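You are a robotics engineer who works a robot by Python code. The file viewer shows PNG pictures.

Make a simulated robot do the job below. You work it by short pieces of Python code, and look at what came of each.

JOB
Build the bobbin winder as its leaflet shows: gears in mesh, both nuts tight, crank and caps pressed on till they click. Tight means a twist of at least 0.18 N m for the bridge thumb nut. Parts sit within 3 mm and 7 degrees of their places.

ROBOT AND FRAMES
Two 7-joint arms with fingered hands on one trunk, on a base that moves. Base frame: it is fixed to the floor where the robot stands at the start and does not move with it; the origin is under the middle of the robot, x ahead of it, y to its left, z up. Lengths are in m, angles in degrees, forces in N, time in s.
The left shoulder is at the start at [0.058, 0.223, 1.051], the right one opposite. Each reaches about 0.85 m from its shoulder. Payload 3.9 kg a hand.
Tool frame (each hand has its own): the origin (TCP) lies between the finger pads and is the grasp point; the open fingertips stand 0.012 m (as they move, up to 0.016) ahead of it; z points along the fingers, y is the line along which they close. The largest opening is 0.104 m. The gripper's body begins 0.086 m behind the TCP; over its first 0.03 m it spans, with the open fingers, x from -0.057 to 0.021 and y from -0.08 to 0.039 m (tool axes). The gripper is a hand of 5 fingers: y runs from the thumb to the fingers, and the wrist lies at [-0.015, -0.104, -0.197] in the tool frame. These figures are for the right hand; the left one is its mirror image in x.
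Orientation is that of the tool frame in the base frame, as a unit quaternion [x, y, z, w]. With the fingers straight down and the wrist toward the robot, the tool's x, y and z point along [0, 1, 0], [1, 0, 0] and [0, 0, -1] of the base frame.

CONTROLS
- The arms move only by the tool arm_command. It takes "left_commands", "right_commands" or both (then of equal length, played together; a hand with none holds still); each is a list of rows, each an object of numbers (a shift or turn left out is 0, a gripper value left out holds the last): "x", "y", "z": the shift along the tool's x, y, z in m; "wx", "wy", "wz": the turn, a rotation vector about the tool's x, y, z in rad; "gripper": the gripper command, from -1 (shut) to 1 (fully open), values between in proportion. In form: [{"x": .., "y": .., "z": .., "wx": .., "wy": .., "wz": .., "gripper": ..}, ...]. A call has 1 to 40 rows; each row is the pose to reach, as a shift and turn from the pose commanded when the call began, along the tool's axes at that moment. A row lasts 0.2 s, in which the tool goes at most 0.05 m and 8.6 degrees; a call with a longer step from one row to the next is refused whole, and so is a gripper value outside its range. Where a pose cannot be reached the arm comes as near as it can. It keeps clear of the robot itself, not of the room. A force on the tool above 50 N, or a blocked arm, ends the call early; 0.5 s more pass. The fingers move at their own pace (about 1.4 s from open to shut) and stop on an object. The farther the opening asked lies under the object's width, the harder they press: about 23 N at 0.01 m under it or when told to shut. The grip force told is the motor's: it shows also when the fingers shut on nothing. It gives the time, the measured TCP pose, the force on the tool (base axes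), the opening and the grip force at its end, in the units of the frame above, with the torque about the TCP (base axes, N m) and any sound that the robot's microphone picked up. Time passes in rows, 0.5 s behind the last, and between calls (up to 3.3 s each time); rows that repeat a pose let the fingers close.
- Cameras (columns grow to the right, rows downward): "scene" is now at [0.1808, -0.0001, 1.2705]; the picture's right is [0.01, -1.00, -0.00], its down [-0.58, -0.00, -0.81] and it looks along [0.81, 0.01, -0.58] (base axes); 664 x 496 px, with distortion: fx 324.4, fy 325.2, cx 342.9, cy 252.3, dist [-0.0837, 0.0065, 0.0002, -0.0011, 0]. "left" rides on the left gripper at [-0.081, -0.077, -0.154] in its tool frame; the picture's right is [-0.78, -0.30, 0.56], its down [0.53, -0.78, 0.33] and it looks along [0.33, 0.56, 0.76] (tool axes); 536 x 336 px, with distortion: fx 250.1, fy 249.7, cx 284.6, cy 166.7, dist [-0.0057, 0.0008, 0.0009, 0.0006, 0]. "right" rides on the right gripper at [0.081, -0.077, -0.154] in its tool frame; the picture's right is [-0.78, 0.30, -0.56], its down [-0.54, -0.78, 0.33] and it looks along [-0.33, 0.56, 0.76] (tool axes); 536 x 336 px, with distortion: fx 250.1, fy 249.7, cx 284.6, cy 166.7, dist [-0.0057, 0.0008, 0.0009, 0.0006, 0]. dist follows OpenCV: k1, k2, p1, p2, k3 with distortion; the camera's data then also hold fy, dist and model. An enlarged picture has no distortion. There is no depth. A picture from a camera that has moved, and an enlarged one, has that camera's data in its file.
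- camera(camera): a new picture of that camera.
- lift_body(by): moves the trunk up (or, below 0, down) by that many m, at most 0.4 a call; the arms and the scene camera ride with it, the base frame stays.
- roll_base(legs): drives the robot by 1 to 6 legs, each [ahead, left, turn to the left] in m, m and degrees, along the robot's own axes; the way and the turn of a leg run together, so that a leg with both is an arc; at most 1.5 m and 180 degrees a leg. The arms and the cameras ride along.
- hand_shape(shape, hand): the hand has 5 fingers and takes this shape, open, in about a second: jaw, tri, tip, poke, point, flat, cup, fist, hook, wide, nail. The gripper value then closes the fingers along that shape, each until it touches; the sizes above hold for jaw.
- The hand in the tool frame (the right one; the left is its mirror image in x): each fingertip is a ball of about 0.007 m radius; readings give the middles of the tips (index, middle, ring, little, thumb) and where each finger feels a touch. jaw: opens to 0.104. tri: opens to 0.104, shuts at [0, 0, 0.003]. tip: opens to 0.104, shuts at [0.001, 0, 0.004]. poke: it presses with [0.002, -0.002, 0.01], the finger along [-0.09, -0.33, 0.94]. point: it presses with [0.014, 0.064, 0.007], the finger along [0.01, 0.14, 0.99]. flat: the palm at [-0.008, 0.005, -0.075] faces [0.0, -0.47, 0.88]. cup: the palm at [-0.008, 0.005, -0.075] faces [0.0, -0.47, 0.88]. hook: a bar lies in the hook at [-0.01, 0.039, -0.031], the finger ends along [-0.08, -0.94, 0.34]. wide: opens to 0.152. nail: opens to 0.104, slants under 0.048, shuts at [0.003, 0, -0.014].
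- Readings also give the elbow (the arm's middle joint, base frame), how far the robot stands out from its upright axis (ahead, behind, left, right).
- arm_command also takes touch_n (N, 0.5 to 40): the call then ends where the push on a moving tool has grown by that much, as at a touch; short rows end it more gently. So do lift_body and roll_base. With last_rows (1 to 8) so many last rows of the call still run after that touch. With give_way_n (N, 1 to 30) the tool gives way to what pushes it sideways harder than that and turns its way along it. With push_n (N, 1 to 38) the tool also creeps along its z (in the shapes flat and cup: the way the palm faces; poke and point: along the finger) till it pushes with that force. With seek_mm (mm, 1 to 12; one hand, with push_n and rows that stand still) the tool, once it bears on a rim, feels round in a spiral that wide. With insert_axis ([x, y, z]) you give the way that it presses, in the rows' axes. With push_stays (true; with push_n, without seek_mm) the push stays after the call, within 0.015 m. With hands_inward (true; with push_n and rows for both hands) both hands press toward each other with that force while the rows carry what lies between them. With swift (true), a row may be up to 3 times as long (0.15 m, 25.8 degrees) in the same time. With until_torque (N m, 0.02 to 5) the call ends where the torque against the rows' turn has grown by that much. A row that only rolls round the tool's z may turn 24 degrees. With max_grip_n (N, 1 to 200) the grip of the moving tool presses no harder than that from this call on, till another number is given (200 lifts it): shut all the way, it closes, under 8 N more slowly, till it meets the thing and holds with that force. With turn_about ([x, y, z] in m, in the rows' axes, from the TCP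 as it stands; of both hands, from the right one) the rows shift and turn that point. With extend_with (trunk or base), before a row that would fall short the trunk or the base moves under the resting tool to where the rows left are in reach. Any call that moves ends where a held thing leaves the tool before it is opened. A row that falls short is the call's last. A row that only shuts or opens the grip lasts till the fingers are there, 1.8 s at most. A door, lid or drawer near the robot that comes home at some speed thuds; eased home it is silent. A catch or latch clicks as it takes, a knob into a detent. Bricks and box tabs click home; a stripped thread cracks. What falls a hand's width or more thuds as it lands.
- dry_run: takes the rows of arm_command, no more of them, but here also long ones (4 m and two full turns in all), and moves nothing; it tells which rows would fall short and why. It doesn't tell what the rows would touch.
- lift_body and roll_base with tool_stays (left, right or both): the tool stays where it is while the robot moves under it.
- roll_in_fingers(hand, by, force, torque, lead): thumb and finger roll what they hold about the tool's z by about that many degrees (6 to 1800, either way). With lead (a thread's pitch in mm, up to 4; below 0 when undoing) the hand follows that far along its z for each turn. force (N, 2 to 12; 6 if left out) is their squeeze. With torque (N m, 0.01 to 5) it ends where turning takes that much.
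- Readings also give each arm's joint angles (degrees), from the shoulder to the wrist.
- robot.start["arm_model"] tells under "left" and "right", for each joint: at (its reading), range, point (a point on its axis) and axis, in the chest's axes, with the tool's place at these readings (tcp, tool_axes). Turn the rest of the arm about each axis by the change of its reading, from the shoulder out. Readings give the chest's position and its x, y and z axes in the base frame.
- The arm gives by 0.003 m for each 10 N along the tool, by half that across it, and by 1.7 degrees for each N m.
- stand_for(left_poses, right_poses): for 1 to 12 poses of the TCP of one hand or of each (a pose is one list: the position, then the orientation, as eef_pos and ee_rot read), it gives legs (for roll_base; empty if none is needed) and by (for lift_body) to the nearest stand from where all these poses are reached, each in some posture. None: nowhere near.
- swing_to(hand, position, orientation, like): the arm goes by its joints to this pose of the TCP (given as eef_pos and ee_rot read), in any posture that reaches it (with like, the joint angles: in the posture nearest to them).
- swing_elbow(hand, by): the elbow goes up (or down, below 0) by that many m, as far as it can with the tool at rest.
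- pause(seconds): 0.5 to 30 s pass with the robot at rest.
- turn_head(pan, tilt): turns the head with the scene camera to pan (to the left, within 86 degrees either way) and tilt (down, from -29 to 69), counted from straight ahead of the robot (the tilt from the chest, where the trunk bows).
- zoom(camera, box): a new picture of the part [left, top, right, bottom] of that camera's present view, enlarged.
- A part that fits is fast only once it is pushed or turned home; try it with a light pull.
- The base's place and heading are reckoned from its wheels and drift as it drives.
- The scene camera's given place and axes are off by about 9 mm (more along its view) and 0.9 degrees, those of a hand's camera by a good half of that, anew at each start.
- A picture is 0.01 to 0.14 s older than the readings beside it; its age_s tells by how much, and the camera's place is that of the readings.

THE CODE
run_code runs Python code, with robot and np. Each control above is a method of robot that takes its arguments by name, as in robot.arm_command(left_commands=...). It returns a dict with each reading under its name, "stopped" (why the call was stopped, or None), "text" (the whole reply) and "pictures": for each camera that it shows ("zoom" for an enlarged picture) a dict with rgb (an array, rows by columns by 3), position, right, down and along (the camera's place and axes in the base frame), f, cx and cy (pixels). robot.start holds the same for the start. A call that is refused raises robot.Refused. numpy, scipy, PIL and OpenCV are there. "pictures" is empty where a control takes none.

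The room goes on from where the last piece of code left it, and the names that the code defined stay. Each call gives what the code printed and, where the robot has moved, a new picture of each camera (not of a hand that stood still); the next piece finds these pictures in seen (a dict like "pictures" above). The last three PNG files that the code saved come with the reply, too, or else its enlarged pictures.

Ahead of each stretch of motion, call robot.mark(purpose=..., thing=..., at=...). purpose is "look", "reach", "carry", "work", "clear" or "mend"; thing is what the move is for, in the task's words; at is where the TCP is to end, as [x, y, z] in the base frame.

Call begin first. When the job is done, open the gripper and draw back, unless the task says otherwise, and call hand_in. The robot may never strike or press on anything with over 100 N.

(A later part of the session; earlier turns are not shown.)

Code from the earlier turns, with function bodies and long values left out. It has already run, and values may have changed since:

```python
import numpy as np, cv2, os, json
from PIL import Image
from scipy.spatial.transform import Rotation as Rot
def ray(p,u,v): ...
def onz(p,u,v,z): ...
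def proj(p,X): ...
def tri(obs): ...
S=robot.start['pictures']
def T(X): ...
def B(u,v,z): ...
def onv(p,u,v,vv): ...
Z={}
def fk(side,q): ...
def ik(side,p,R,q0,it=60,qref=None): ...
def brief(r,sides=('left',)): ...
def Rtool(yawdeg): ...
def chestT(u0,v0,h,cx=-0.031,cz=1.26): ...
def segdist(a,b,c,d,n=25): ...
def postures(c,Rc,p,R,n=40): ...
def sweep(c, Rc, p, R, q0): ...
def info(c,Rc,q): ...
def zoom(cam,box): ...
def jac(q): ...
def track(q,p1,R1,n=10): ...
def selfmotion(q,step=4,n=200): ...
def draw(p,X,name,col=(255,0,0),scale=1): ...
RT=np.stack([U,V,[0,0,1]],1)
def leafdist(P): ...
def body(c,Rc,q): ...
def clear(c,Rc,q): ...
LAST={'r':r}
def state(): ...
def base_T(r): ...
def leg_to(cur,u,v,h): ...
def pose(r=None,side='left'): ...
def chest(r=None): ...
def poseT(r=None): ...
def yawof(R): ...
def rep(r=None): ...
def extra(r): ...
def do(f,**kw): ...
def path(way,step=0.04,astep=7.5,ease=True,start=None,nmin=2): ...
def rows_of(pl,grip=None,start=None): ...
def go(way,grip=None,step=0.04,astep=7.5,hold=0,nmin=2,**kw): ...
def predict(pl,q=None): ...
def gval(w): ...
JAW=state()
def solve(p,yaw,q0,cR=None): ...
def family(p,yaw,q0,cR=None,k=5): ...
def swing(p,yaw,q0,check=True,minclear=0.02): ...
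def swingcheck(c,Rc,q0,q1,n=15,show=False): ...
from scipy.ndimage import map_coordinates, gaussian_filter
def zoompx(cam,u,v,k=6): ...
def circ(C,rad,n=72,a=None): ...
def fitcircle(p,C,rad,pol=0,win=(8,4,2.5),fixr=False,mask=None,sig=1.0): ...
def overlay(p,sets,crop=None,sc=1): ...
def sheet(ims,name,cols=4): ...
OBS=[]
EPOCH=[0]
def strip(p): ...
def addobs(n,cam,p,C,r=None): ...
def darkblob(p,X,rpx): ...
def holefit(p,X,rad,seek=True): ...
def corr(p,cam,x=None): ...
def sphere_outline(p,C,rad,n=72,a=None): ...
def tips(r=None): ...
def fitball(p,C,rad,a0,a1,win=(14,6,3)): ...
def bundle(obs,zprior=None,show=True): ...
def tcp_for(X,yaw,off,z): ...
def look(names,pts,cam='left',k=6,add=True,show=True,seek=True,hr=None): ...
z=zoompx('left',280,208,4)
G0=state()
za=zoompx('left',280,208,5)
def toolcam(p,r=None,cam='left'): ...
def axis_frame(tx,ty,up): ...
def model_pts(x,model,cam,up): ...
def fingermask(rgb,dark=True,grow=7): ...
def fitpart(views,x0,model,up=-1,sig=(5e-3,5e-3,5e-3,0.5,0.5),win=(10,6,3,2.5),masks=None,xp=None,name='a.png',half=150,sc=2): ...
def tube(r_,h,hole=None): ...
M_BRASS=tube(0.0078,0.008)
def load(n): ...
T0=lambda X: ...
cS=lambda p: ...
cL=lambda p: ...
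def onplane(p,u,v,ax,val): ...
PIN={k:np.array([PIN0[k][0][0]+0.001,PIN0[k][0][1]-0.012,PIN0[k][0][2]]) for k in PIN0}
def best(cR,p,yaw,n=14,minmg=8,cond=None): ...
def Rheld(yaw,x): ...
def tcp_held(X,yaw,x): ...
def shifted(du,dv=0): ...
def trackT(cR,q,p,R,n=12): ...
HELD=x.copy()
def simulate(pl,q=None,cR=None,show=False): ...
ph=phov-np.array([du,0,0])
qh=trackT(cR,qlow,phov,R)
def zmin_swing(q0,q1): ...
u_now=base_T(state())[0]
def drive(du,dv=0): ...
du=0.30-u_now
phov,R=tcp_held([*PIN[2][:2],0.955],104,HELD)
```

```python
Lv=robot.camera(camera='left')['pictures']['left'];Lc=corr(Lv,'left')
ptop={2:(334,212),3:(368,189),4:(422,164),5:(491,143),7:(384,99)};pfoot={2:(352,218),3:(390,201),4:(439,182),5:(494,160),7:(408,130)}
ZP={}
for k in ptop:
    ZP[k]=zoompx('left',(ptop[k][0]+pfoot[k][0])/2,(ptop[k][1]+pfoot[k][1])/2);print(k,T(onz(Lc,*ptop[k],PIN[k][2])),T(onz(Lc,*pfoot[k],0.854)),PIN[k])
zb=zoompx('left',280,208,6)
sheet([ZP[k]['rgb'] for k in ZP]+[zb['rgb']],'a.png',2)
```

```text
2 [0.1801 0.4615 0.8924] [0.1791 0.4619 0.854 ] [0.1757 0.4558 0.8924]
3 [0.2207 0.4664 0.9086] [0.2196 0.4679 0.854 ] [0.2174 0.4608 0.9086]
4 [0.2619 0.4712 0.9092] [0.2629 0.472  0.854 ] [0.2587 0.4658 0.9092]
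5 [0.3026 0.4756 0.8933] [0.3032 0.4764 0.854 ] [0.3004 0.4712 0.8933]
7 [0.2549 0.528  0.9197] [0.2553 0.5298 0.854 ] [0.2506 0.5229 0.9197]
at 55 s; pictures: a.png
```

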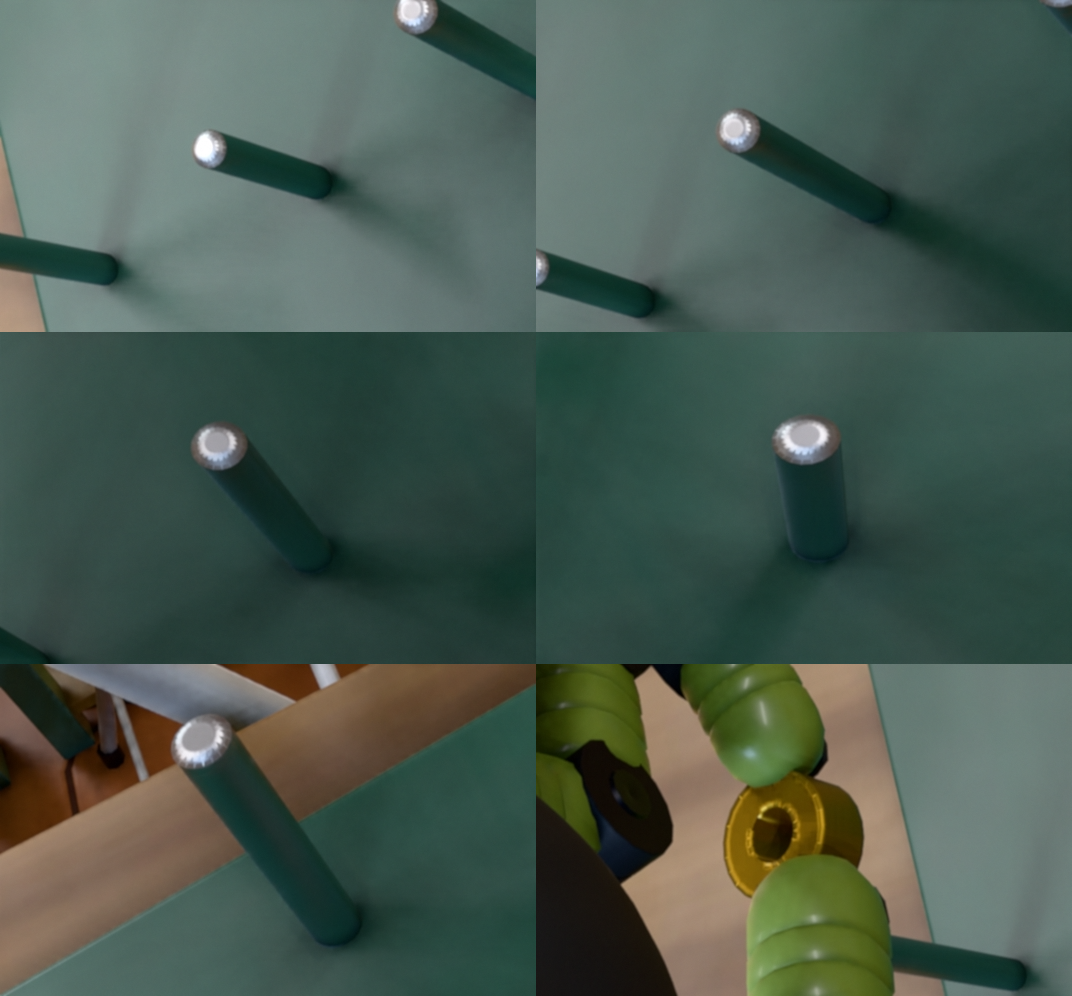

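```python
def fingermask(rgb,dark=True,grow=7):
    a=rgb.astype(float);R_,G_,B_=a[...,0],a[...,1],a[...,2]
    m=(G_>R_*1.1)&(G_>B_*1.5)
    if dark: m|=(a.max(2)<30)
    m=cv2.morphologyEx(m.astype(np.uint8),cv2.MORPH_OPEN,np.ones((5,5),np.uint8))
    return cv2.dilate(m,np.ones((grow,grow),np.uint8))>0
def overlay(p,sets,crop=None,sc=1):
    im=p['rgb'].copy()
    if sc!=1: im=cv2.resize(im,None,fx=sc,fy=sc,interpolation=cv2.INTER_CUBIC)
    im=np.ascontiguousarray(im)
    cols=[(255,0,0),(0,255,255),(255,0,255),(0,255,0),(255,255,255)];d=2 if sc>1 else 1
    for i,X in enumerate(sets):
        if len(X)==0: continue
        for u,v in proj(p,X):
            x,y=int(round((u+.5)*sc-.5)),int(round((v+.5)*sc-.5))
            if 0<=x<im.shape[1] and 0<=y<im.shape[0]: im[y:y+d,x:x+d]=cols[i%5]
    if crop is not None:
        u,v=proj(p,crop[0])[0]*sc;h=int(crop[1]*sc);im=np.pad(im,((h,h),(h,h),(0,0)));u=int(np.clip(u,0,im.shape[1]-2*h));v=int(np.clip(v,0,im.shape[0]-2*h));im=im[v:v+2*h,u:u+2*h]
    return im
def tabcam(p,cam='left'):
    q=corr(p,cam);q['position']=T(q['position'])
    for k in('right','down','along'): q[k]=RT.T@q[k]
    return q
PH={1:.067,2:.0385,3:.0545,4:.0545,5:.0385,6:.067,7:.0655}
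def pinmodel(h): return [('c',-0.0015,0.003,'all'),('s',-0.003,-min(h,0.03),0.003)]
def tipcenter(p,X):
    """middle of the bright tip nearest to X"""
    a=p['rgb'].astype(float);g=np.minimum(a[...,0],a[...,2])-0.5*np.abs(a[...,0]-a[...,2]);u,v=proj(p,X)[0];rpx=0.002*p['f']/((X-p['position'])@p['along'])
    g=gaussian_filter(g,rpx*0.7)-gaussian_filter(g,rpx*2.5);yy,xx=np.mgrid[:g.shape[0],:g.shape[1]]
    g=np.where((xx-u)**2+(yy-v)**2<(rpx*6)**2,g,-1e9);y,x=np.unravel_index(g.argmax(),g.shape);return onz(p,x,y,X[2])
PV={k:[] for k in range(1,8)};PINM={}
outs=[]
for k in ptop:
    p=tabcam(ZP[k]);X=tipcenter(p,T(onz(Lc,*ptop[k],PIN[k][2])));PV[k].append(p)
    xx=fitpart([p],[*X,0,0],pinmodel(PH[k]),up=1,sig=(5e-3,5e-3,1e-4,1e-3,1e-3),win=(5,3,2.5),masks=[np.zeros(p['rgb'].shape[:2],bool)],half=70,sc=2,name='t.png');PINM[k]=xx[:3];outs.append(np.array(Image.open('t.png')))
sheet(outs,'a.png',5)
print([round(float(np.linalg.norm((PINM[a]-PINM[b])[:2])),4) for a,b in((2,3),(3,4),(4,5),(2,5),(4,7))])
HELD=fitpart([toolcam(zb)],HELD,M_BRASS,sig=(5e-3,5e-3,1e-3,.5,.5),half=90,sc=3,name='b.png')
```

```text
fit [178.5 462.1 892.4] tilt [ 0. -0.] sd [0.1 0.1 0.1] [0.1 0.1] med px 0.48 124
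fit [220.1 467.  908.6] tilt [ 0. -0.] sd [0.1 0.1 0.1] [0.1 0.1] med px 0.41 122
fit [261.8 471.7 909.1] tilt [ 0. -0.] sd [0.  0.1 0.1] [0.1 0.1] med px 0.49 125
fit [303.4 476.6 893.2] tilt [ 0. -0.] sd [0.  0.1 0.1] [0.1 0.1] med px 0.58 123
fit [254.4 528.1 919.7] tilt [ 0. -0.] sd [0.  0.1 0.1] [0.1 0.1] med px 0.43 88
[0.0419, 0.042, 0.0419, 0.1257, 0.0569]
fit [-5.2 -3.1 -6.9] tilt [ 2.7 -7.7] sd [0.4 0.4 0.6] [1.4 0.8] med px 0.26 55
at 55 s; pictures: t.png, a.png, b.png
```

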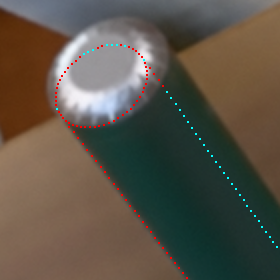

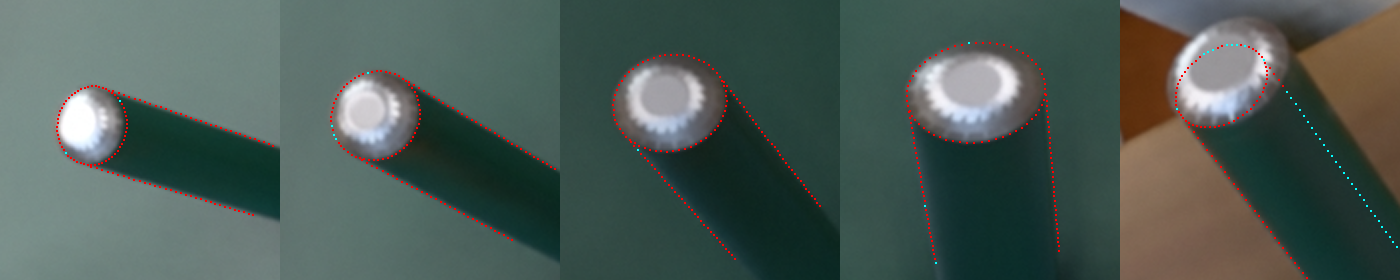

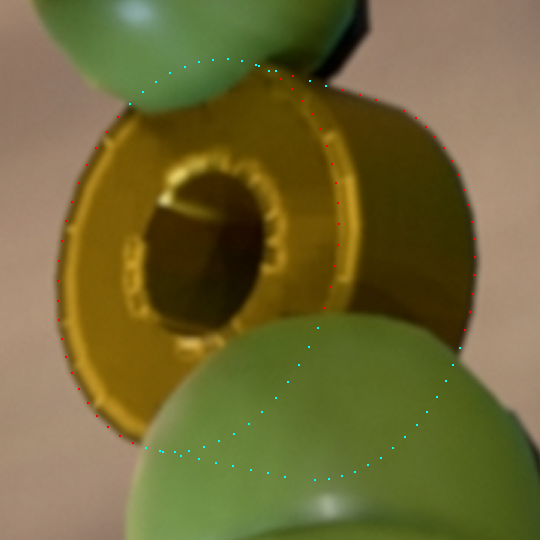

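```python
M_BRASS=[('c',0.0077,0.0078,'far'),('c',0.0003,0.0078,'near'),('s',0.001,0.007,0.0078),('c',0.0077,0.0034,'all')]
print('before grasp');x0=fitpart([toolcam(z,G0)],[-0.003,-0.0005,-0.0071,0,0],M_BRASS,sig=(5e-3,5e-3,1e-3,.5,.5),half=90,sc=3,name=None)
HELD=fitpart([toolcam(zb)],[-0.0045,-0.003,-0.0067,0.03,-0.08],M_BRASS,sig=(5e-3,5e-3,0.7e-3,.5,.5),win=(6,3,2.5),half=90,sc=3,name='b.png')
PIN.update({k:PINM[k] for k in (2,3,4,5)})
p_,R=tcp_held(PIN[2]+[0,0,0.008],104,HELD)
print(simulate(path([(p_,R)])))
r=go([(p_+[-0.001,0,0.025],R),(p_,R)],step=0.025)
zb=zoompx('left',286,210,6)
```

```text
before grasp
fit [-3.6 -1.2 -7.6] tilt [ 0.8 -0.7] sd [0.4 0.4 0.6] [1.2 1.1] med px 0.26 133
fit [-5.2 -3.2 -7.1] tilt [ 1.1 -4.7] sd [0.3 0.4 0.6] [1.2 0.9] med px 0.66 94
(array([ 33.4012, 105.8781, -94.1505,  79.5842,  56.7517, -29.5836, 102.2485]), 0.045, np.float64(4.2))
stop None | t 56.4 | p [0.1711 0.4645 0.8939] yaw 103.7 tiltvec [-5.04 -0.09] | F [ 0.1 -0.1 -0.4] Tq [ 0.019 -0.012 -0.02 ] | w 0.0096 gf 3.1
   q [33.1, 105.8, -94.2, 79.4, 56.7, -29.2, 102.2] elbow [0.124 0.179 1.322] clear 0.046 chest [ 0.266 -0.344  1.262]
   extra {'left_touch': [[-0.0012, 0.0073, -0.0095], None, None, None, [-0.0003, -0.0092, -0.011]], "left joints allow a turn about the tool's z of": [90.0, -90.0]}
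at 56 s; pictures: scene, left, b.png
```

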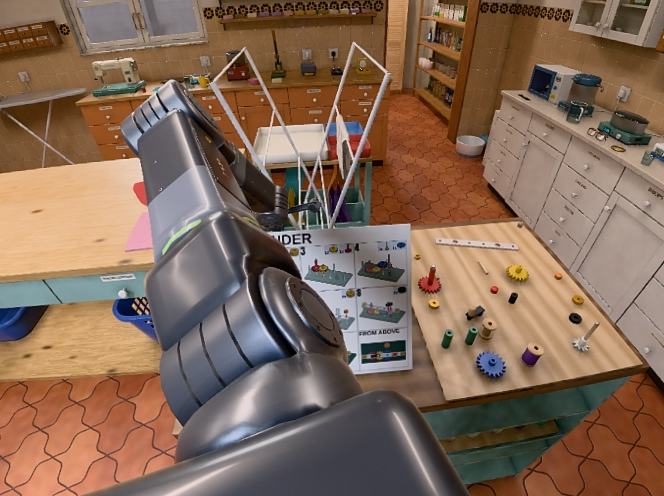

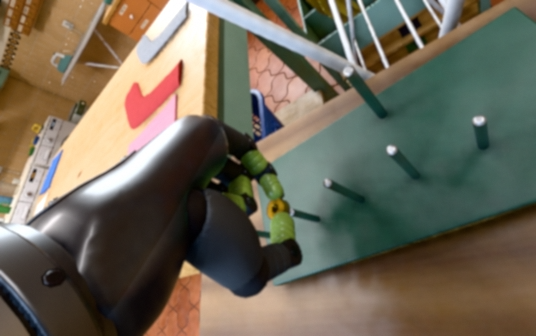

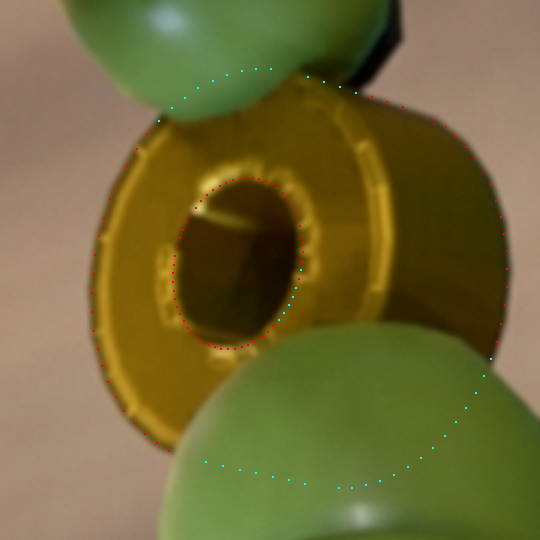

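```python
PR={k:0.003 for k in range(1,7)};PR[7]=0.004
def pinmodel(k,L=0.02): return [('c',-0.0015*PR[k]/0.003,PR[k],'all'),('s',-0.003,-L,PR[k])]
import io,contextlib
def quiet(f,*a,**k):
    with contextlib.redirect_stdout(io.StringIO()): return f(*a,**k)
def pins_now(ks,name='a.png',guess=(0,0),L=0.02,find=True):
    v=tabcam(robot.camera(camera='left')['pictures']['left']);outs=[];res={}
    for k in ks:
        X=PIN[k]+np.array([*guess,0]);u,w=proj(v,X)[0]
        if not(8<u<528 and 8<w<328): print(k,'out');continue
        p=tabcam(zoompx('left',u,w))
        if find: X=tipcenter(p,X)
        xx=quiet(fitpart,[p],[*X,0,0],pinmodel(k,L),up=1,sig=(5e-3,5e-3,1e-5,1e-4,1e-4),win=(6,3,2.5),masks=[np.zeros(p['rgb'].shape[:2],bool)],half=60,sc=2,name='t.png')
        res[k]=xx[:3];PV[k].append(p);outs.append(np.array(Image.open('t.png')));print('pin',k,xx[:3],'off mm',((xx[:3]-PIN[k])*1e3).round(2)[:2])
    os.remove('t.png');sheet(outs,name,5);return res
res=pins_now([3,4,5,7])
for k in (3,4,5):
    a_,b_=PV[k][0],PV[k][-1];X,e=tri([(a_,*proj(a_,PINM[k])[0]),(b_,*proj(b_,res[k])[0])]);print(k,'two views',X,e)
def held_now(model,x0,sig=(5e-3,5e-3,0.7e-3,.3,.3),k=6,name='b.png',win=(8,4,2.5),half=100,sc=2,center=None,dark=True):
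    v=toolcam(robot.camera(camera='left')['pictures']['left']);P3=model_pts(np.array(x0),model,v['position'],-1)[0];uv=proj(v,P3)
    u,w=(uv.min(0)+uv.max(0))/2 if center is None else center
    p=toolcam(zoompx('left',u,w,k));return fitpart([p],x0,model,sig=sig,win=win,half=half,sc=sc,name=name,masks=[fingermask(p['rgb'],dark)])
HELD=held_now(M_BRASS,HELD)
def heldT(x=None):
    x=HELD if x is None else x;p,R=poseT();return p+R@x[:3],R@axis_frame(x[3],x[4],-1)[2]
print(heldT(),PIN[2])
```

```text
pin 3 [0.2193 0.4685 0.9086] off mm [-0.83  1.49]
pin 4 [0.2603 0.4723 0.9091] off mm [-1.52  0.64]
pin 5 [0.3021 0.4771 0.8932] off mm [-1.33  0.54]
pin 7 [0.2528 0.5291 0.9197] off mm [2.21 6.2 ]
3 two views [0.223  0.4645 0.9165] [0.0004, 0.0004]
4 two views [0.2627 0.4669 0.9209] [0.0004, 0.0004]
5 two views [0.3024 0.4756 0.8964] [0.0007, 0.0007]
fit [-3.2 -3.  -7.4] tilt [-5.8 10.2] sd [0.3 0.4 0.5] [1.8 1.2] med px 0.5 66
(array([0.1756, 0.4624, 0.9009]), array([ 0.2803, -0.0548,  0.9583])) [0.1785 0.4621 0.8924]
at 56 s; pictures: a.png, b.png
```

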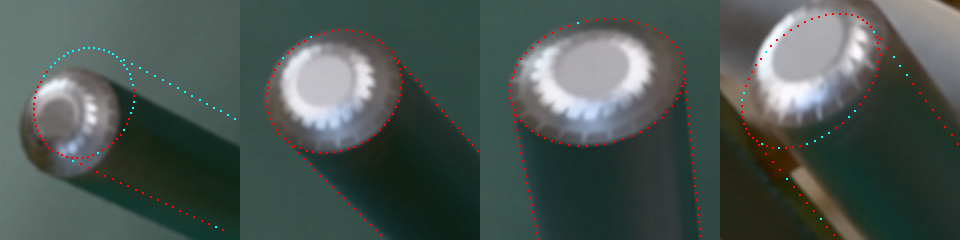

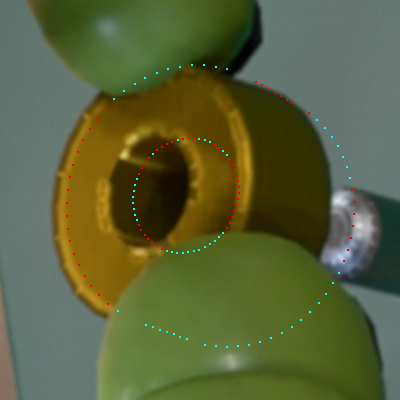

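```python
def mount_of(r):
    p=r['pictures']['left'];p0,R0=pose(r);return R0.T@(p['position']-p0),R0.T@np.stack([p['right'],p['down'],p['along']],1)
for rr in (robot.start,G0,state()): print(mount_of(rr)[0],mount_of(rr)[1].ravel())
ms=[mount_of(rr) for rr in (robot.start,G0,state())]
MP=np.mean([m[0] for m in ms],0);MA=np.mean([m[1] for m in ms],0);u_,_,vt=np.linalg.svd(MA);MA=u_@vt
def pose_from(p):
    A=np.stack([p['right'],p['down'],p['along']],1);u_,_,vt=np.linalg.svd(A);R=u_@vt@MA.T;return T(p['position']-R@MP),RT.T@R
_tc=toolcam
def toolcam(p,r=None,cam='left'):
    if cam!='left': return _tc(p,r,cam)
    q=dict(p);q['position']=MP.copy();q['right'],q['down'],q['along']=MA.T;return corr(q,'left')
def now_pose():
    return pose_from(robot.camera(camera='left')['pictures']['left'])
for i in range(2):
    p_,R_=now_pose();print(p_,np.degrees(R_[:2,2]),yawof(R_))
print(poseT()[0])
def coarse(p,x,model,up,mask,rng_=18):
    im=np.stack([gaussian_filter(p['rgb'][:,:,i].astype(float),1.5) for i in range(3)],2);im=np.sqrt(im+8)
    gy,gx=np.gradient(im,axis=(0,1));P3,Q3=model_pts(x,model,p['position'],up);P=proj(p,P3);t=proj(p,Q3)-P;N=np.stack([t[:,1],-t[:,0]],1);N/=np.linalg.norm(N,axis=1)[:,None]
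    H,W=mask.shape;bestv=-1
    for dy in range(-rng_,rng_+1):
        for dx in range(-rng_,rng_+1):
            xi=np.clip(np.round(P[:,0]+dx).astype(int),0,W-1);yi=np.clip(np.round(P[:,1]+dy).astype(int),0,H-1)
            gn=np.linalg.norm(gx[yi,xi]*N[:,:1]+gy[yi,xi]*N[:,1:],axis=1);gt=np.linalg.norm(-gx[yi,xi]*N[:,1:]+gy[yi,xi]*N[:,:1],axis=1)
            s=(np.minimum(np.maximum(gn-gt,0),0.35)*(~mask[yi,xi])).sum()
            if s>bestv: bestv=s;bd=(dx,dy)
    u,v=proj(p,x[:3])[0];x=np.array(x,float);x[:3]=onz(p,u+bd[0],v+bd[1],x[2]);return x
def pins_now(ks,name='a.png',guess=(0,0),L=0.02,rng_=20,quietly=False):
    v=tabcam(robot.camera(camera='left')['pictures']['left']);outs=[];res={}
    for k in ks:
        X=PIN[k]+np.array([*guess,0]);u,w=proj(v,X)[0]
        if not(8<u<528 and 8<w<328): print(k,'out');continue
        p=tabcam(zoompx('left',u,w));mk=np.zeros(p['rgb'].shape[:2],bool)
        x0=coarse(p,np.r_[X,0,0],pinmodel(k,L),1,mk,rng_)
        xx=quiet(fitpart,[p],x0,pinmodel(k,L),up=1,sig=(5e-3,5e-3,1e-5,1e-4,1e-4),win=(4,2.5),masks=[mk],half=60,sc=2,name='t.png')
        res[k]=xx[:3];PV[k].append(p);outs.append(np.array(Image.open('t.png')));print('pin',k,xx[:3],'off mm',((xx[:3]-PIN[k])*1e3).round(2)[:2])
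    os.remove('t.png');sheet(outs,name,5);return res
def held_now(model,x0,sig=(5e-3,5e-3,0.7e-3,.15,.15),k=6,name='b.png',win=(5,3,2.5),half=100,sc=2,center=None,dark=True,rng_=20):
    v=toolcam(robot.camera(camera='left')['pictures']['left']);P3=model_pts(np.array(x0),model,v['position'],-1)[0];uv=proj(v,P3)
    u,w=(uv.min(0)+uv.max(0))/2 if center is None else center
    p=toolcam(zoompx('left',u,w,k));mk=fingermask(p['rgb'],dark);x0=coarse(p,np.array(x0,float),model,-1,mk,rng_);LAST['held']=p
    return fitpart([p],x0,model,sig=sig,win=win,half=half,sc=sc,name=name,masks=[mk])
PIN[7]=PINM[7]
res=pins_now([3,4,5,7])
HELD=held_now(M_BRASS,[-0.005,-0.003,-0.0069,0.02,-0.08],dark=False)
def heldT(x=None):
    x=HELD if x is None else x;p,R=now_pose();return p+R@x[:3],R@axis_frame(x[3],x[4],-1)[2]
print(heldT(),PIN[2])
```

```text
[-0.0793 -0.0756 -0.1552] [-0.7755  0.5353  0.3345 -0.2963 -0.7765  0.5561  0.5575  0.3322  0.7608]
Traceback (most recent call last):
  File "code56", line 4, in <module>
    for rr in (robot.start,G0,state()): print(mount_of(rr)[0],mount_of(rr)[1].ravel())
                                              ~~~~~~~~^^^^
  File "code56", line 3, in mount_of
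    p=r['pictures']['left'];p0,R0=pose(r);return R0.T@(p['position']-p0),R0.T@np.stack([p['right'],p['down'],p['along']],1)
      ~~~~~~~~~~~~~^^^^^^^^
KeyError: 'left'
at 56 s; pictures: none, as the robot has not moved
```

```python
def mount(p,ps):
    p0,R0=ps;return R0.T@(p['position']-p0),R0.T@np.stack([p['right'],p['down'],p['along']],1)
ms=[];seen_t=set()
for o_ in OBS:
    if o_['cam']=='left' and o_['t'] not in seen_t: seen_t.add(o_['t']);ms.append(mount(o_['p'],o_['pose']))
ms+=[mount(S['left'],pose(robot.start)),mount(Z['jawtips1'],pose(JAW)),mount(za,pose(G0)),mount(zb,pose())]
for i in range(2): ms.append(mount(robot.camera(camera='left')['pictures']['left'],pose()))
for m in ms: print((m[0]*1e3).round(1),np.degrees(Rot.from_matrix(m[1]@ms[0][1].T).as_rotvec()).round(2))
print(np.mean([m[0] for m in ms],0))
```

```text
[ -81.4  -76.9 -154.7] [ 0. -0. -0.]
[ -80.1  -75.3 -155.4] [0.1  0.04 0.18]
[ -81.3  -75.8 -155. ] [0.21 0.01 0.06]
[ -81.7  -74.5 -153.5] [ 0.17 -0.02  0.02]
[ -79.3  -75.6 -155.2] [0.16 0.03 0.13]
[ -79.   -76.5 -154.4] [ 0.12 -0.06  0.07]
[ -80.6  -75.2 -154.4] [ 0.06 -0.07  0.34]
[ -80.5  -75.6 -154.8] [ 0.24 -0.12  0.16]
[ -80.5  -75.6 -154.8] [ 0.24 -0.12  0.16]
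[ -80.5  -75.6 -154.8] [ 0.24 -0.12  0.16]
[-0.0805 -0.0757 -0.1547]
at 56 s; pictures: none, as the robot has not moved
```

```python
MP=np.array([-0.0807,-0.0762,-0.1545]);MA=np.mean([m[1] for m in ms[:8]],0);u_,_,vt=np.linalg.svd(MA);MA=u_@vt
def pose_from(p):
    A=np.stack([p['right'],p['down'],p['along']],1);u_,_,vt=np.linalg.svd(A);R=u_@vt@MA.T;return T(p['position']-R@MP),RT.T@R
def toolcam(p,r=None,cam='left'):
    if cam!='left':
        q=tabcam(p,cam);p0,R0=now_pose();q['position']=R0.T@(q['position']-p0)
        for k in('right','down','along'): q[k]=R0.T@q[k]
        return q
    q=dict(p);q['position']=MP.copy();q['right'],q['down'],q['along']=MA.T;return corr(q,'left')
def now_pose():
    return pose_from(robot.camera(camera='left')['pictures']['left'])
def coarse(p,x,model,up,mask,rng_=18):
    im=np.stack([gaussian_filter(p['rgb'][:,:,i].astype(float),1.5) for i in range(3)],2);im=np.sqrt(im+8)
    gy,gx=np.gradient(im,axis=(0,1));P3,Q3=model_pts(x,model,p['position'],up);P=proj(p,P3);t=proj(p,Q3)-P;N=np.stack([t[:,1],-t[:,0]],1);N/=np.linalg.norm(N,axis=1)[:,None]
    H,W=mask.shape;bestv=-1
    for dy in range(-rng_,rng_+1):
        for dx in range(-rng_,rng_+1):
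            xi=np.clip(np.round(P[:,0]+dx).astype(int),0,W-1);yi=np.clip(np.round(P[:,1]+dy).astype(int),0,H-1)
            gn=np.linalg.norm(gx[yi,xi]*N[:,:1]+gy[yi,xi]*N[:,1:],axis=1);gt=np.linalg.norm(-gx[yi,xi]*N[:,1:]+gy[yi,xi]*N[:,:1],axis=1)
            s=(np.minimum(np.maximum(gn-gt,0),0.35)*(~mask[yi,xi])).sum()
            if s>bestv: bestv=s;bd=(dx,dy)
    u,v=proj(p,x[:3])[0];x=np.array(x,float);x[:3]=onz(p,u+bd[0],v+bd[1],x[2]);return x
def pins_now(ks,name='a.png',guess=(0,0),L=0.02,rng_=20):
    v=tabcam(robot.camera(camera='left')['pictures']['left']);outs=[];res={}
    for k in ks:
        X=PIN[k]+np.array([*guess,0]);u,w=proj(v,X)[0]
        if not(8<u<528 and 8<w<328): print(k,'out');continue
        p=tabcam(zoompx('left',u,w));mk=np.zeros(p['rgb'].shape[:2],bool)
        x0=coarse(p,np.r_[X,0,0],pinmodel(k,L),1,mk,rng_)
        xx=quiet(fitpart,[p],x0,pinmodel(k,L),up=1,sig=(5e-3,5e-3,1e-5,1e-4,1e-4),win=(4,2.5),masks=[mk],half=60,sc=2,name='t.png')
        res[k]=xx[:3];PV[k].append(p);outs.append(np.array(Image.open('t.png')));print('pin',k,xx[:3],'off mm',((xx[:3]-PIN[k])*1e3).round(2)[:2])
    if outs: os.remove('t.png');sheet(outs,name,5)
    return res
def held_now(model,x0,sig=(5e-3,5e-3,0.7e-3,.15,.15),k=6,name='b.png',win=(5,3,2.5),half=100,sc=2,center=None,dark=True,rng_=20):
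    v=toolcam(robot.camera(camera='left')['pictures']['left']);P3=model_pts(np.array(x0),model,v['position'],-1)[0];uv=proj(v,P3)
    u,w=(uv.min(0)+uv.max(0))/2 if center is None else center
    p=toolcam(zoompx('left',u,w,k));mk=fingermask(p['rgb'],dark);x0=coarse(p,np.array(x0,float),model,-1,mk,rng_);LAST['held']=p
    return fitpart([p],x0,model,sig=sig,win=win,half=half,sc=sc,name=name,masks=[mk])
def heldT(x=None):
    x=HELD if x is None else x;p,R=now_pose();return p+R@x[:3],R@axis_frame(x[3],x[4],-1)[2]
PIN[7]=PINM[7]
res=pins_now([3,4,5,7])
HELD=held_now(M_BRASS,[-0.005,-0.003,-0.0069,0.02,-0.08],dark=False)
print(now_pose()[0],heldT(),PIN[2])
```

```text
pin 3 [0.2183 0.4677 0.9086] off mm [-1.84  0.7 ]
pin 4 [0.2603 0.4724 0.9091] off mm [-1.52  0.66]
pin 5 [0.3021 0.4772 0.8932] off mm [-1.32  0.55]
pin 7 [0.2536 0.53   0.9197] off mm [-0.88  1.95]
fit [-3.1 -3.  -7.4] tilt [ 1.8 -6. ] sd [0.3 0.4 0.6] [1.  0.8] med px 0.48 101
[0.1712 0.4649 0.8939] (array([0.1755, 0.4628, 0.9009]), array([-0.0226,  0.0081,  0.9997])) [0.1785 0.4621 0.8924]
at 56 s; pictures: a.png, b.png
```

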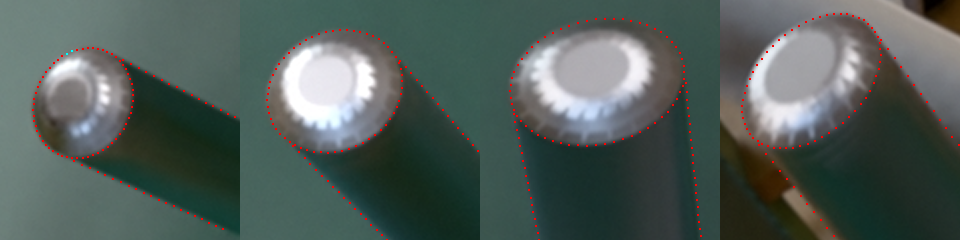

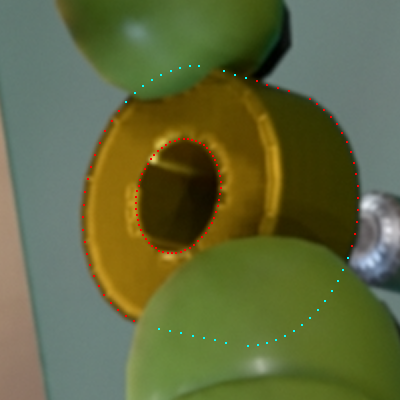

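```python
def shift_rows(ds,grip=None,R=None):
    """ds: shifts in the table frame from the present pose"""
    R=poseT()[1] if R is None else R;rows=[]
    for d in ds:
        t=R.T@np.array(d,float);row={'x':round(float(t[0]),5),'y':round(float(t[1]),5),'z':round(float(t[2]),5)}
        if grip is not None: row['gripper']=float(grip)
        rows.append(row)
    return rows
def lower(dxy,gap,depth,slow=0.0015,fast=0.003,touch=1.5,zone=0.004,**kw):
    """shift by dxy, close the gap, then go in by depth"""
    zs=[];z_=0
    while z_<gap+depth-1e-6:
        st=slow if gap-0.003-1e-6<=z_<gap+zone else (min(fast*1.5,gap-0.003-z_) if z_<gap else fast)
        z_=min(z_+max(st,0.0008),gap+depth);zs.append(z_)
    ds=[(dxy[0],dxy[1],-z_) for z_ in zs]
    return do('arm_command',left_commands=shift_rows(ds),touch_n=touch,**kw)
robot.mark(purpose='carry',thing='brass spacer',at=list(B(0.172,0.465,0.875)))
r=lower((0.0012,-0.0001),0.0085,0.011)
zb=zoompx('left',286,210,4)
```

```text
stop stopped in row 6 (left hand): the force on the tool changed by as much as was asked; the commanded pose now lies on the row's line, as far along as the tool got | t 58.1 | p [0.1726 0.4639 0.8865] yaw 103.8 tiltvec [-4.93 -0.05] | F [-0.2  0.8  0.4] Tq [ 0.027 -0.007  0.   ] | w 0.0103 gf 3.3
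   q [33.0, 104.6, -94.7, 78.6, 55.7, -29.0, 103.6] elbow [0.124 0.182 1.315] clear 0.042 chest [ 0.266 -0.344  1.262]
   extra {'left_touch': [[-0.0012, 0.0065, -0.0101], None, None, None, [0.0, -0.0082, -0.0114]], "left joints allow a turn about the tool's z of": [90.0, -90.0], 'stopped in row 6 (left hand)': "the force on the tool changed by as much as was asked; the commanded pose now lies on the row's line, as far along as the tool got"}
at 58 s; pictures: scene, left, 159_zoom.png
```

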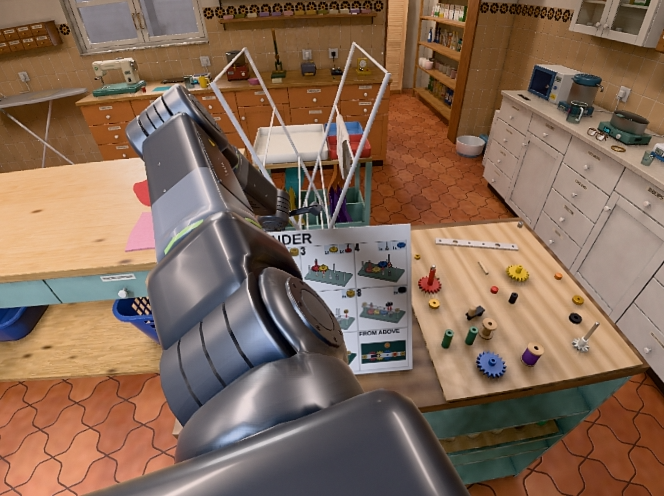

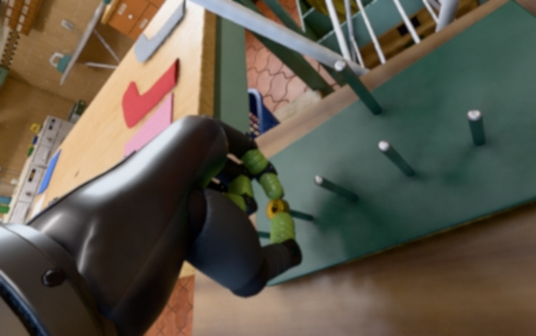

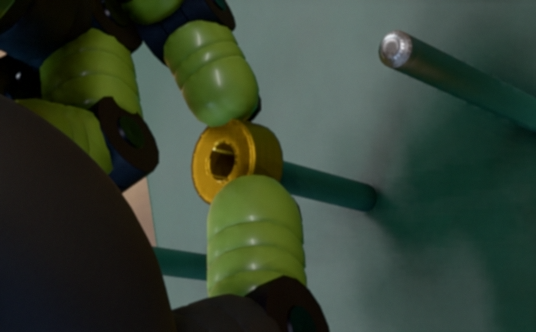

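```python
ZPL=0.854
def shaft_now(k,h0,h1,foot=True,z0=None,guess=(0,0),name='a.png',kz=5,rng_=20):
    """fit pin k by its sides between heights h0..h1 over the plate, and its foot"""
    z0=ZPL if z0 is None else z0
    v=tabcam(robot.camera(camera='left')['pictures']['left']);X=np.array([PIN[k][0]+guess[0],PIN[k][1]+guess[1],z0]);u,w=proj(v,X+[0,0,h1/2])[0]
    p=tabcam(zoompx('left',u,w,kz));m=[('s',h0,h1,PR[k])]+([('c',0,PR[k],'near')] if foot else []);mk=fingermask(p['rgb'],False)&False
    x0=coarse(p,np.r_[X,0,0],m,1,mk,rng_)
    return fitpart([p],x0,m,up=1,sig=(5e-3,5e-3,1e-5,1e-4,1e-4),win=(4,2.5),masks=[mk],half=100,sc=2,name=name)[:3]
X2=shaft_now(2,0.002,0.026,guess=(-0.002,0.0007))
res=pins_now([3,4,5],name='c.png',guess=(-0.0015,0.0006))
HELD=held_now(M_BRASS,HELD,dark=False)
print(now_pose()[0],heldT(),X2)
```

```text
fit [176.8 463.  854. ] tilt [-0.  0.] sd [0.1 0.1 0. ] [0. 0.] med px 0.34 89
pin 3 [0.2187 0.4677 0.9086] off mm [-1.39  0.77]
pin 4 [0.2606 0.4724 0.9091] off mm [-1.2   0.73]
pin 5 [0.3023 0.4774 0.8932] off mm [-1.15  0.77]
fit [-3.4 -3.  -7.9] tilt [ 0.9 -9.4] sd [0.3 0.4 0.6] [1.  0.8] med px 0.58 101
[0.173  0.4649 0.8855] (array([0.1776, 0.4628, 0.8931]), array([-0.0763, -0.0224,  0.9968])) [0.1768 0.463  0.854 ]
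at 58 s; pictures: a.png, c.png, b.png
```

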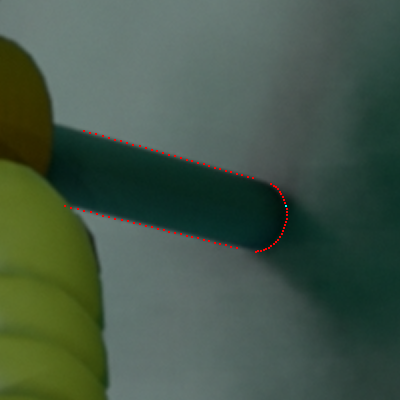

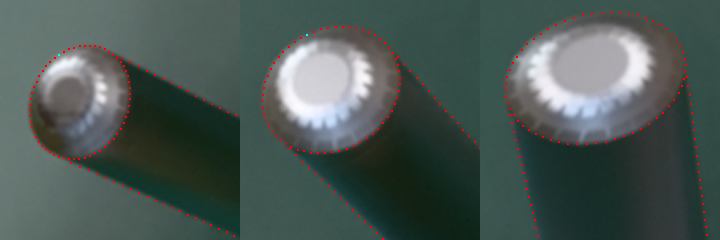

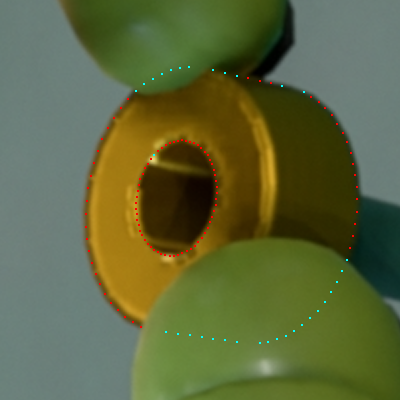

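```python
ds=[(0.0006,-0.0002,0.0)]+[(0.0006,-0.0002,-0.001*i) for i in range(1,6)]
r=do('arm_command',left_commands=shift_rows(ds),touch_n=3)
X2=shaft_now(2,0.002,0.022,guess=(-0.002,0.0007))
HELD=held_now(M_BRASS,HELD,dark=False)
print(now_pose()[0],heldT(),X2)
```

```text
stop None | t 59.9 | p [0.1734 0.4633 0.8805] yaw 103.8 tiltvec [-4.93 -0.05] | F [0.1 0.3 0.3] Tq [0.015 0.033 0.04 ] | w 0.01 gf 4.1
   q [33.0, 103.9, -95.2, 78.3, 55.0, -28.8, 104.6] elbow [0.126 0.183 1.312] clear 0.04 chest [ 0.266 -0.344  1.262]
   extra {'left_touch': [[-0.0009, 0.0072, -0.0099], None, None, None, [0.0002, -0.009, -0.0108]], "left joints allow a turn about the tool's z of": [90.0, -90.0]}
fit [176.6 461.4 854. ] tilt [-0. -0.] sd [0.1 0.1 0. ] [0. 0.] med px 0.35 77
fit [-4.  -3.3 -8.2] tilt [  2.7 -14.9] sd [0.3 0.4 0.6] [1.  0.7] med px 0.51 102
[0.1733 0.4627 0.8806] (array([0.1786, 0.4605, 0.8884]), array([-0.1772, -0.0135,  0.9841])) [0.1766 0.4614 0.854 ]
at 60 s; pictures: scene, left, a.png, b.png
```

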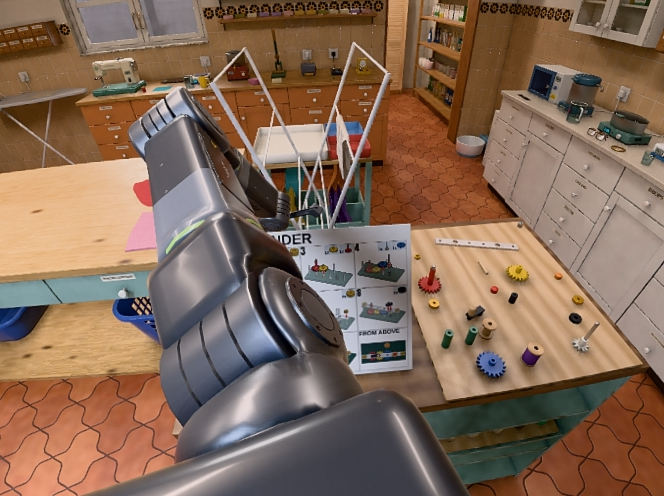

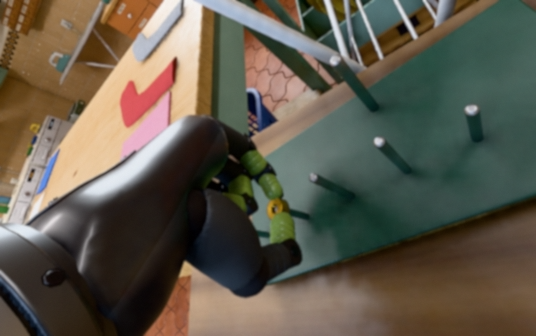

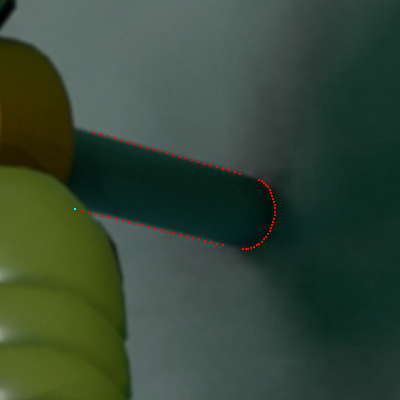

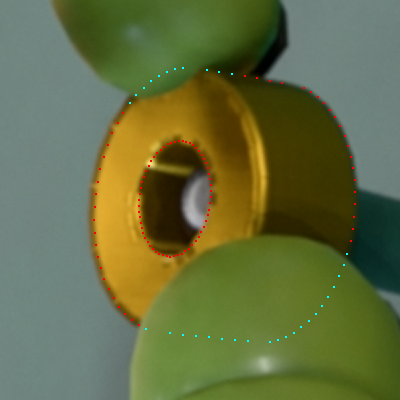

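```python
ds=[(0.0008,-0.0003,-0.0005),(0.0014,-0.0005,-0.0015),(0.0014,-0.0005,-0.003),(0.0014,-0.0005,-0.0045)]
r=do('arm_command',left_commands=shift_rows(ds),touch_n=3)
X2=shaft_now(2,0.002,0.018,guess=(-0.002,0.0))
HELD=held_now(M_BRASS[:3],HELD,dark=False)
print(now_pose()[0],heldT(),X2)
```

```text
stop None | t 61.2 | p [0.1748 0.4631 0.8752] yaw 103.8 tiltvec [-4.93 -0.05] | F [-0.8 -0.2 -0.2] Tq [-0.002  0.022  0.03 ] | w 0.01 gf 3.1
   q [33.0, 103.3, -95.5, 77.8, 54.5, -28.7, 105.3] elbow [0.124 0.183 1.31 ] clear 0.038 chest [ 0.266 -0.344  1.262]
   extra {'left_touch': [[-0.0016, 0.007, -0.0097], None, None, None, [0.0, -0.0092, -0.0103]], "left joints allow a turn about the tool's z of": [90.0, -90.0]}
fit [176.1 462.3 854. ] tilt [-0.  0.] sd [0.1 0.1 0. ] [0. 0.] med px 0.32 69
fit [-3.2 -3.2 -8.5] tilt [ 1.2 -8.3] sd [0.4 0.4 0.6] [2.7 1.8] med px 0.21 39
[0.1739 0.4635 0.8767] (array([0.1785, 0.4612, 0.8848]), array([-0.0598, -0.009 ,  0.9982])) [0.1761 0.4623 0.854 ]
at 61 s; pictures: scene, left, a.png, b.png
```

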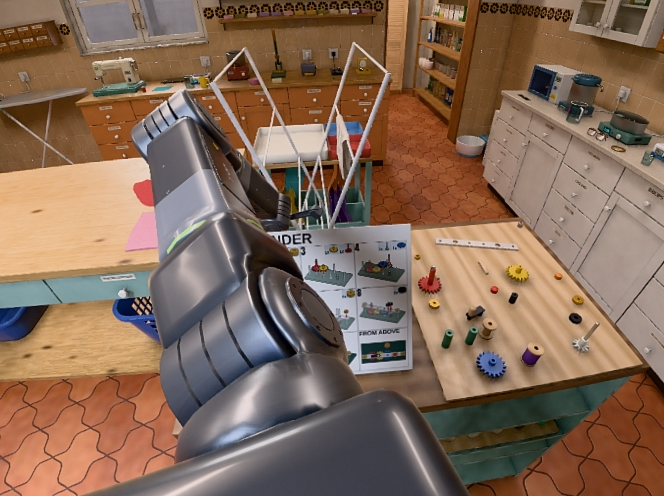

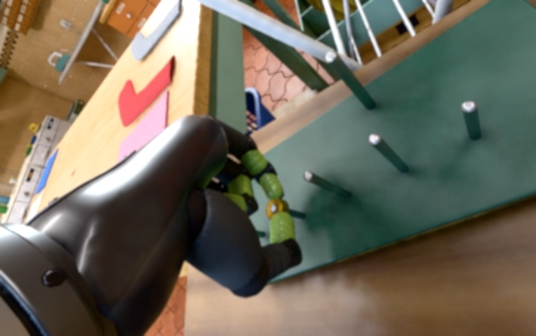

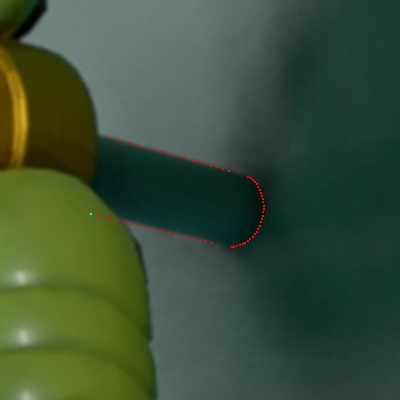

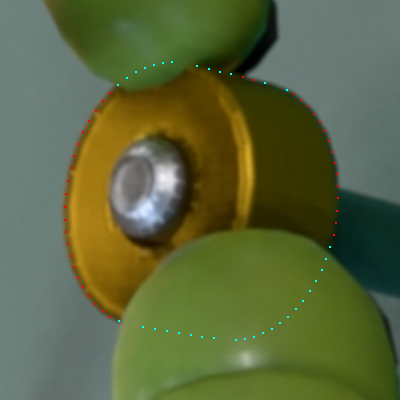

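```python
robot.mark(purpose='clear',thing='brass spacer',at=list(B(0.175,0.44,0.955)))
g=gval(0.027)
ds=[(0,0,0)]*3+[(0,0,0.008),(0,0,0.025),(0.002,-0.003,0.05),(0.004,-0.012,0.07),(0.005,-0.02,0.078)]
r=do('arm_command',left_commands=shift_rows(ds,grip=g))
a=zoompx('left',360,200,3)
```

```text
stop None | t 64.2 | p [0.1781 0.4433 0.9536] yaw 103.7 tiltvec [-4.87  0.1 ] | F [ 0.1 -0.1 -0.3] Tq [ 0.    0.   -0.02] | w 0.0274 gf 0.0
   q [32.8, 115.6, -87.7, 90.4, 59.5, -35.2, 98.1] elbow [0.099 0.158 1.368] clear 0.062 chest [ 0.266 -0.344  1.262]
   extra {"left joints allow a turn about the tool's z of": [120.0, -110.0]}
at 64 s; pictures: scene, left, 188_zoom.png
```

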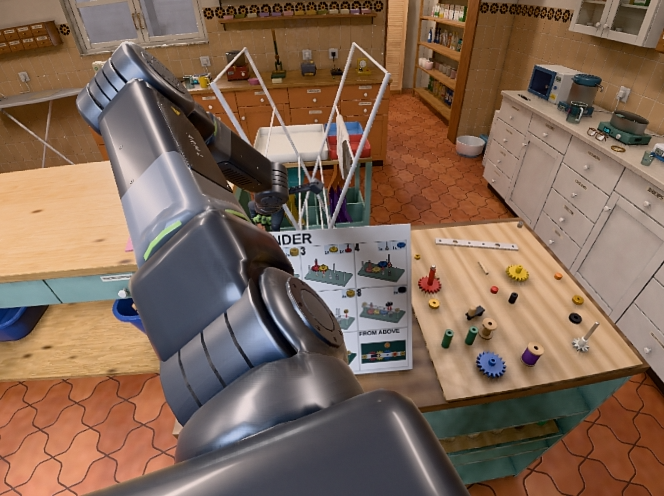

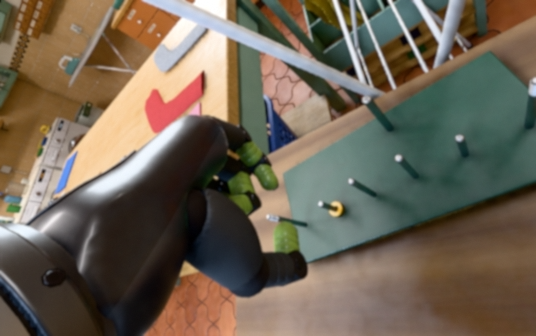

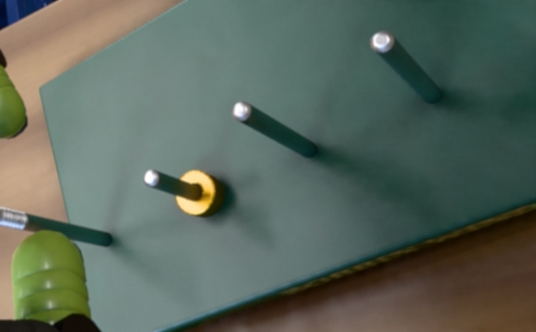

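```python
ZPL=0.855
for k in PIN: PIN[k][2]=ZPL+PH[k]
d=(PINM[5]-PINM[2])[:2];d/=np.linalg.norm(d)
PIN[1][:2]=PINM[2][:2]-0.045*d;PIN[6][:2]=PINM[5][:2]+0.045*d
res=pins_now([1,2,3,4,5,7],guess=(-0.001,0.0),rng_=22)
print([round(float(np.linalg.norm((res[a]-res[b])[:2])),4) for a,b in((1,2),(2,3),(3,4),(4,5),(2,5),(4,7))])
a=zoom('scene',[298,238,412,323]);Image.fromarray(a['rgb']).save('b.png')
a=zoom('scene',[320,285,420,372]);Image.fromarray(a['rgb']).save('c.png')
```

```text
pin 1 [0.1329 0.4557 0.922 ] off mm [-0.96 -1.28]
pin 2 [0.1764 0.4612 0.8935] off mm [-2.12 -0.89]
pin 3 [0.218  0.4661 0.9095] off mm [-2.11 -0.85]
pin 4 [0.2595 0.4712 0.9095] off mm [-2.35 -0.54]
pin 5 [0.3011 0.4761 0.8935] off mm [-2.37 -0.53]
pin 7 [0.2527 0.5281 0.9205] off mm [-1.71  0.06]
[0.0439, 0.0419, 0.0418, 0.0419, 0.1255, 0.0574]
at 64 s; pictures: a.png, b.png, c.png
```

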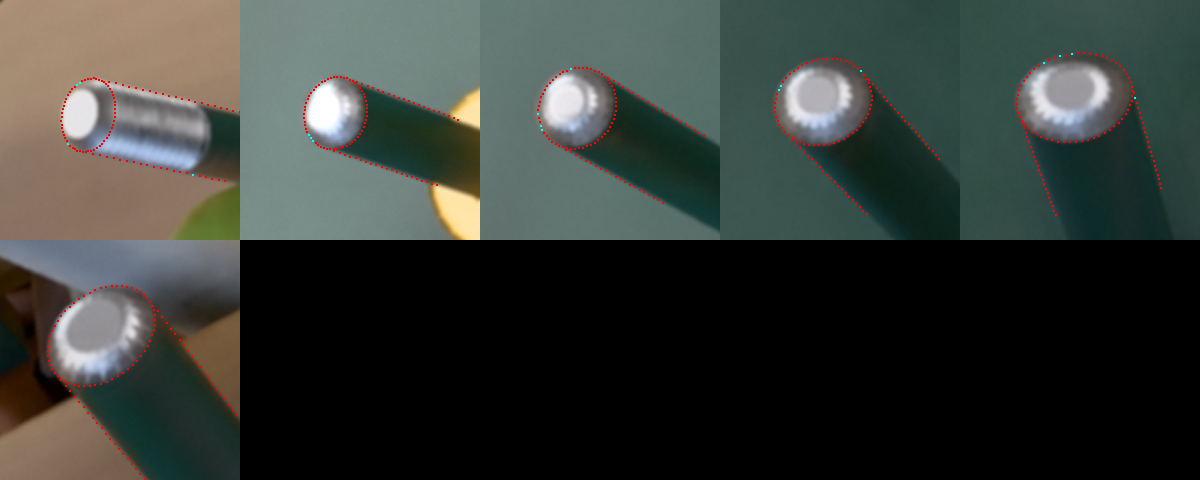

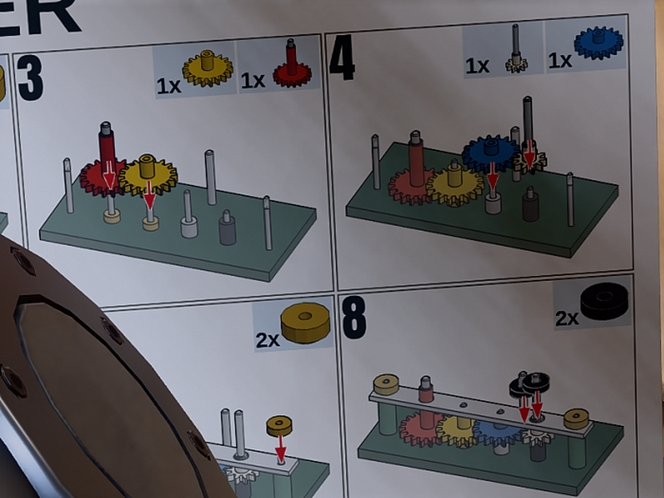

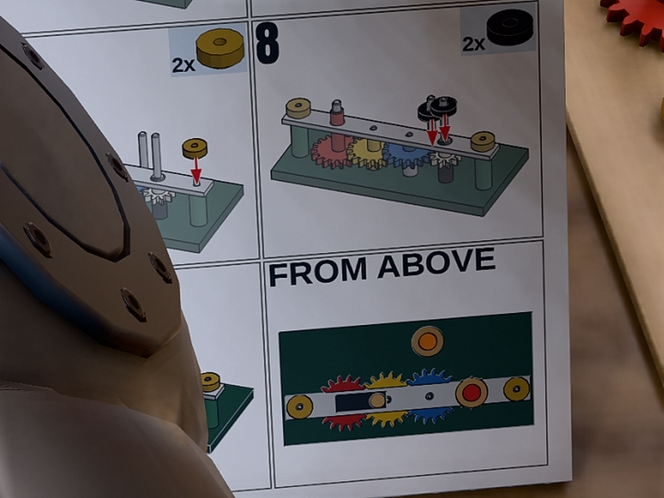

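```python
Z['s1']=zoom('scene',[408,228,519,311])
Z['s2']=zoom('scene',[430,298,550,388])
Z['s3']=zoom('scene',[495,255,615,360])
```

```text
at 64 s; pictures: 199_zoom.png, 200_zoom.png, 201_zoom.png
```

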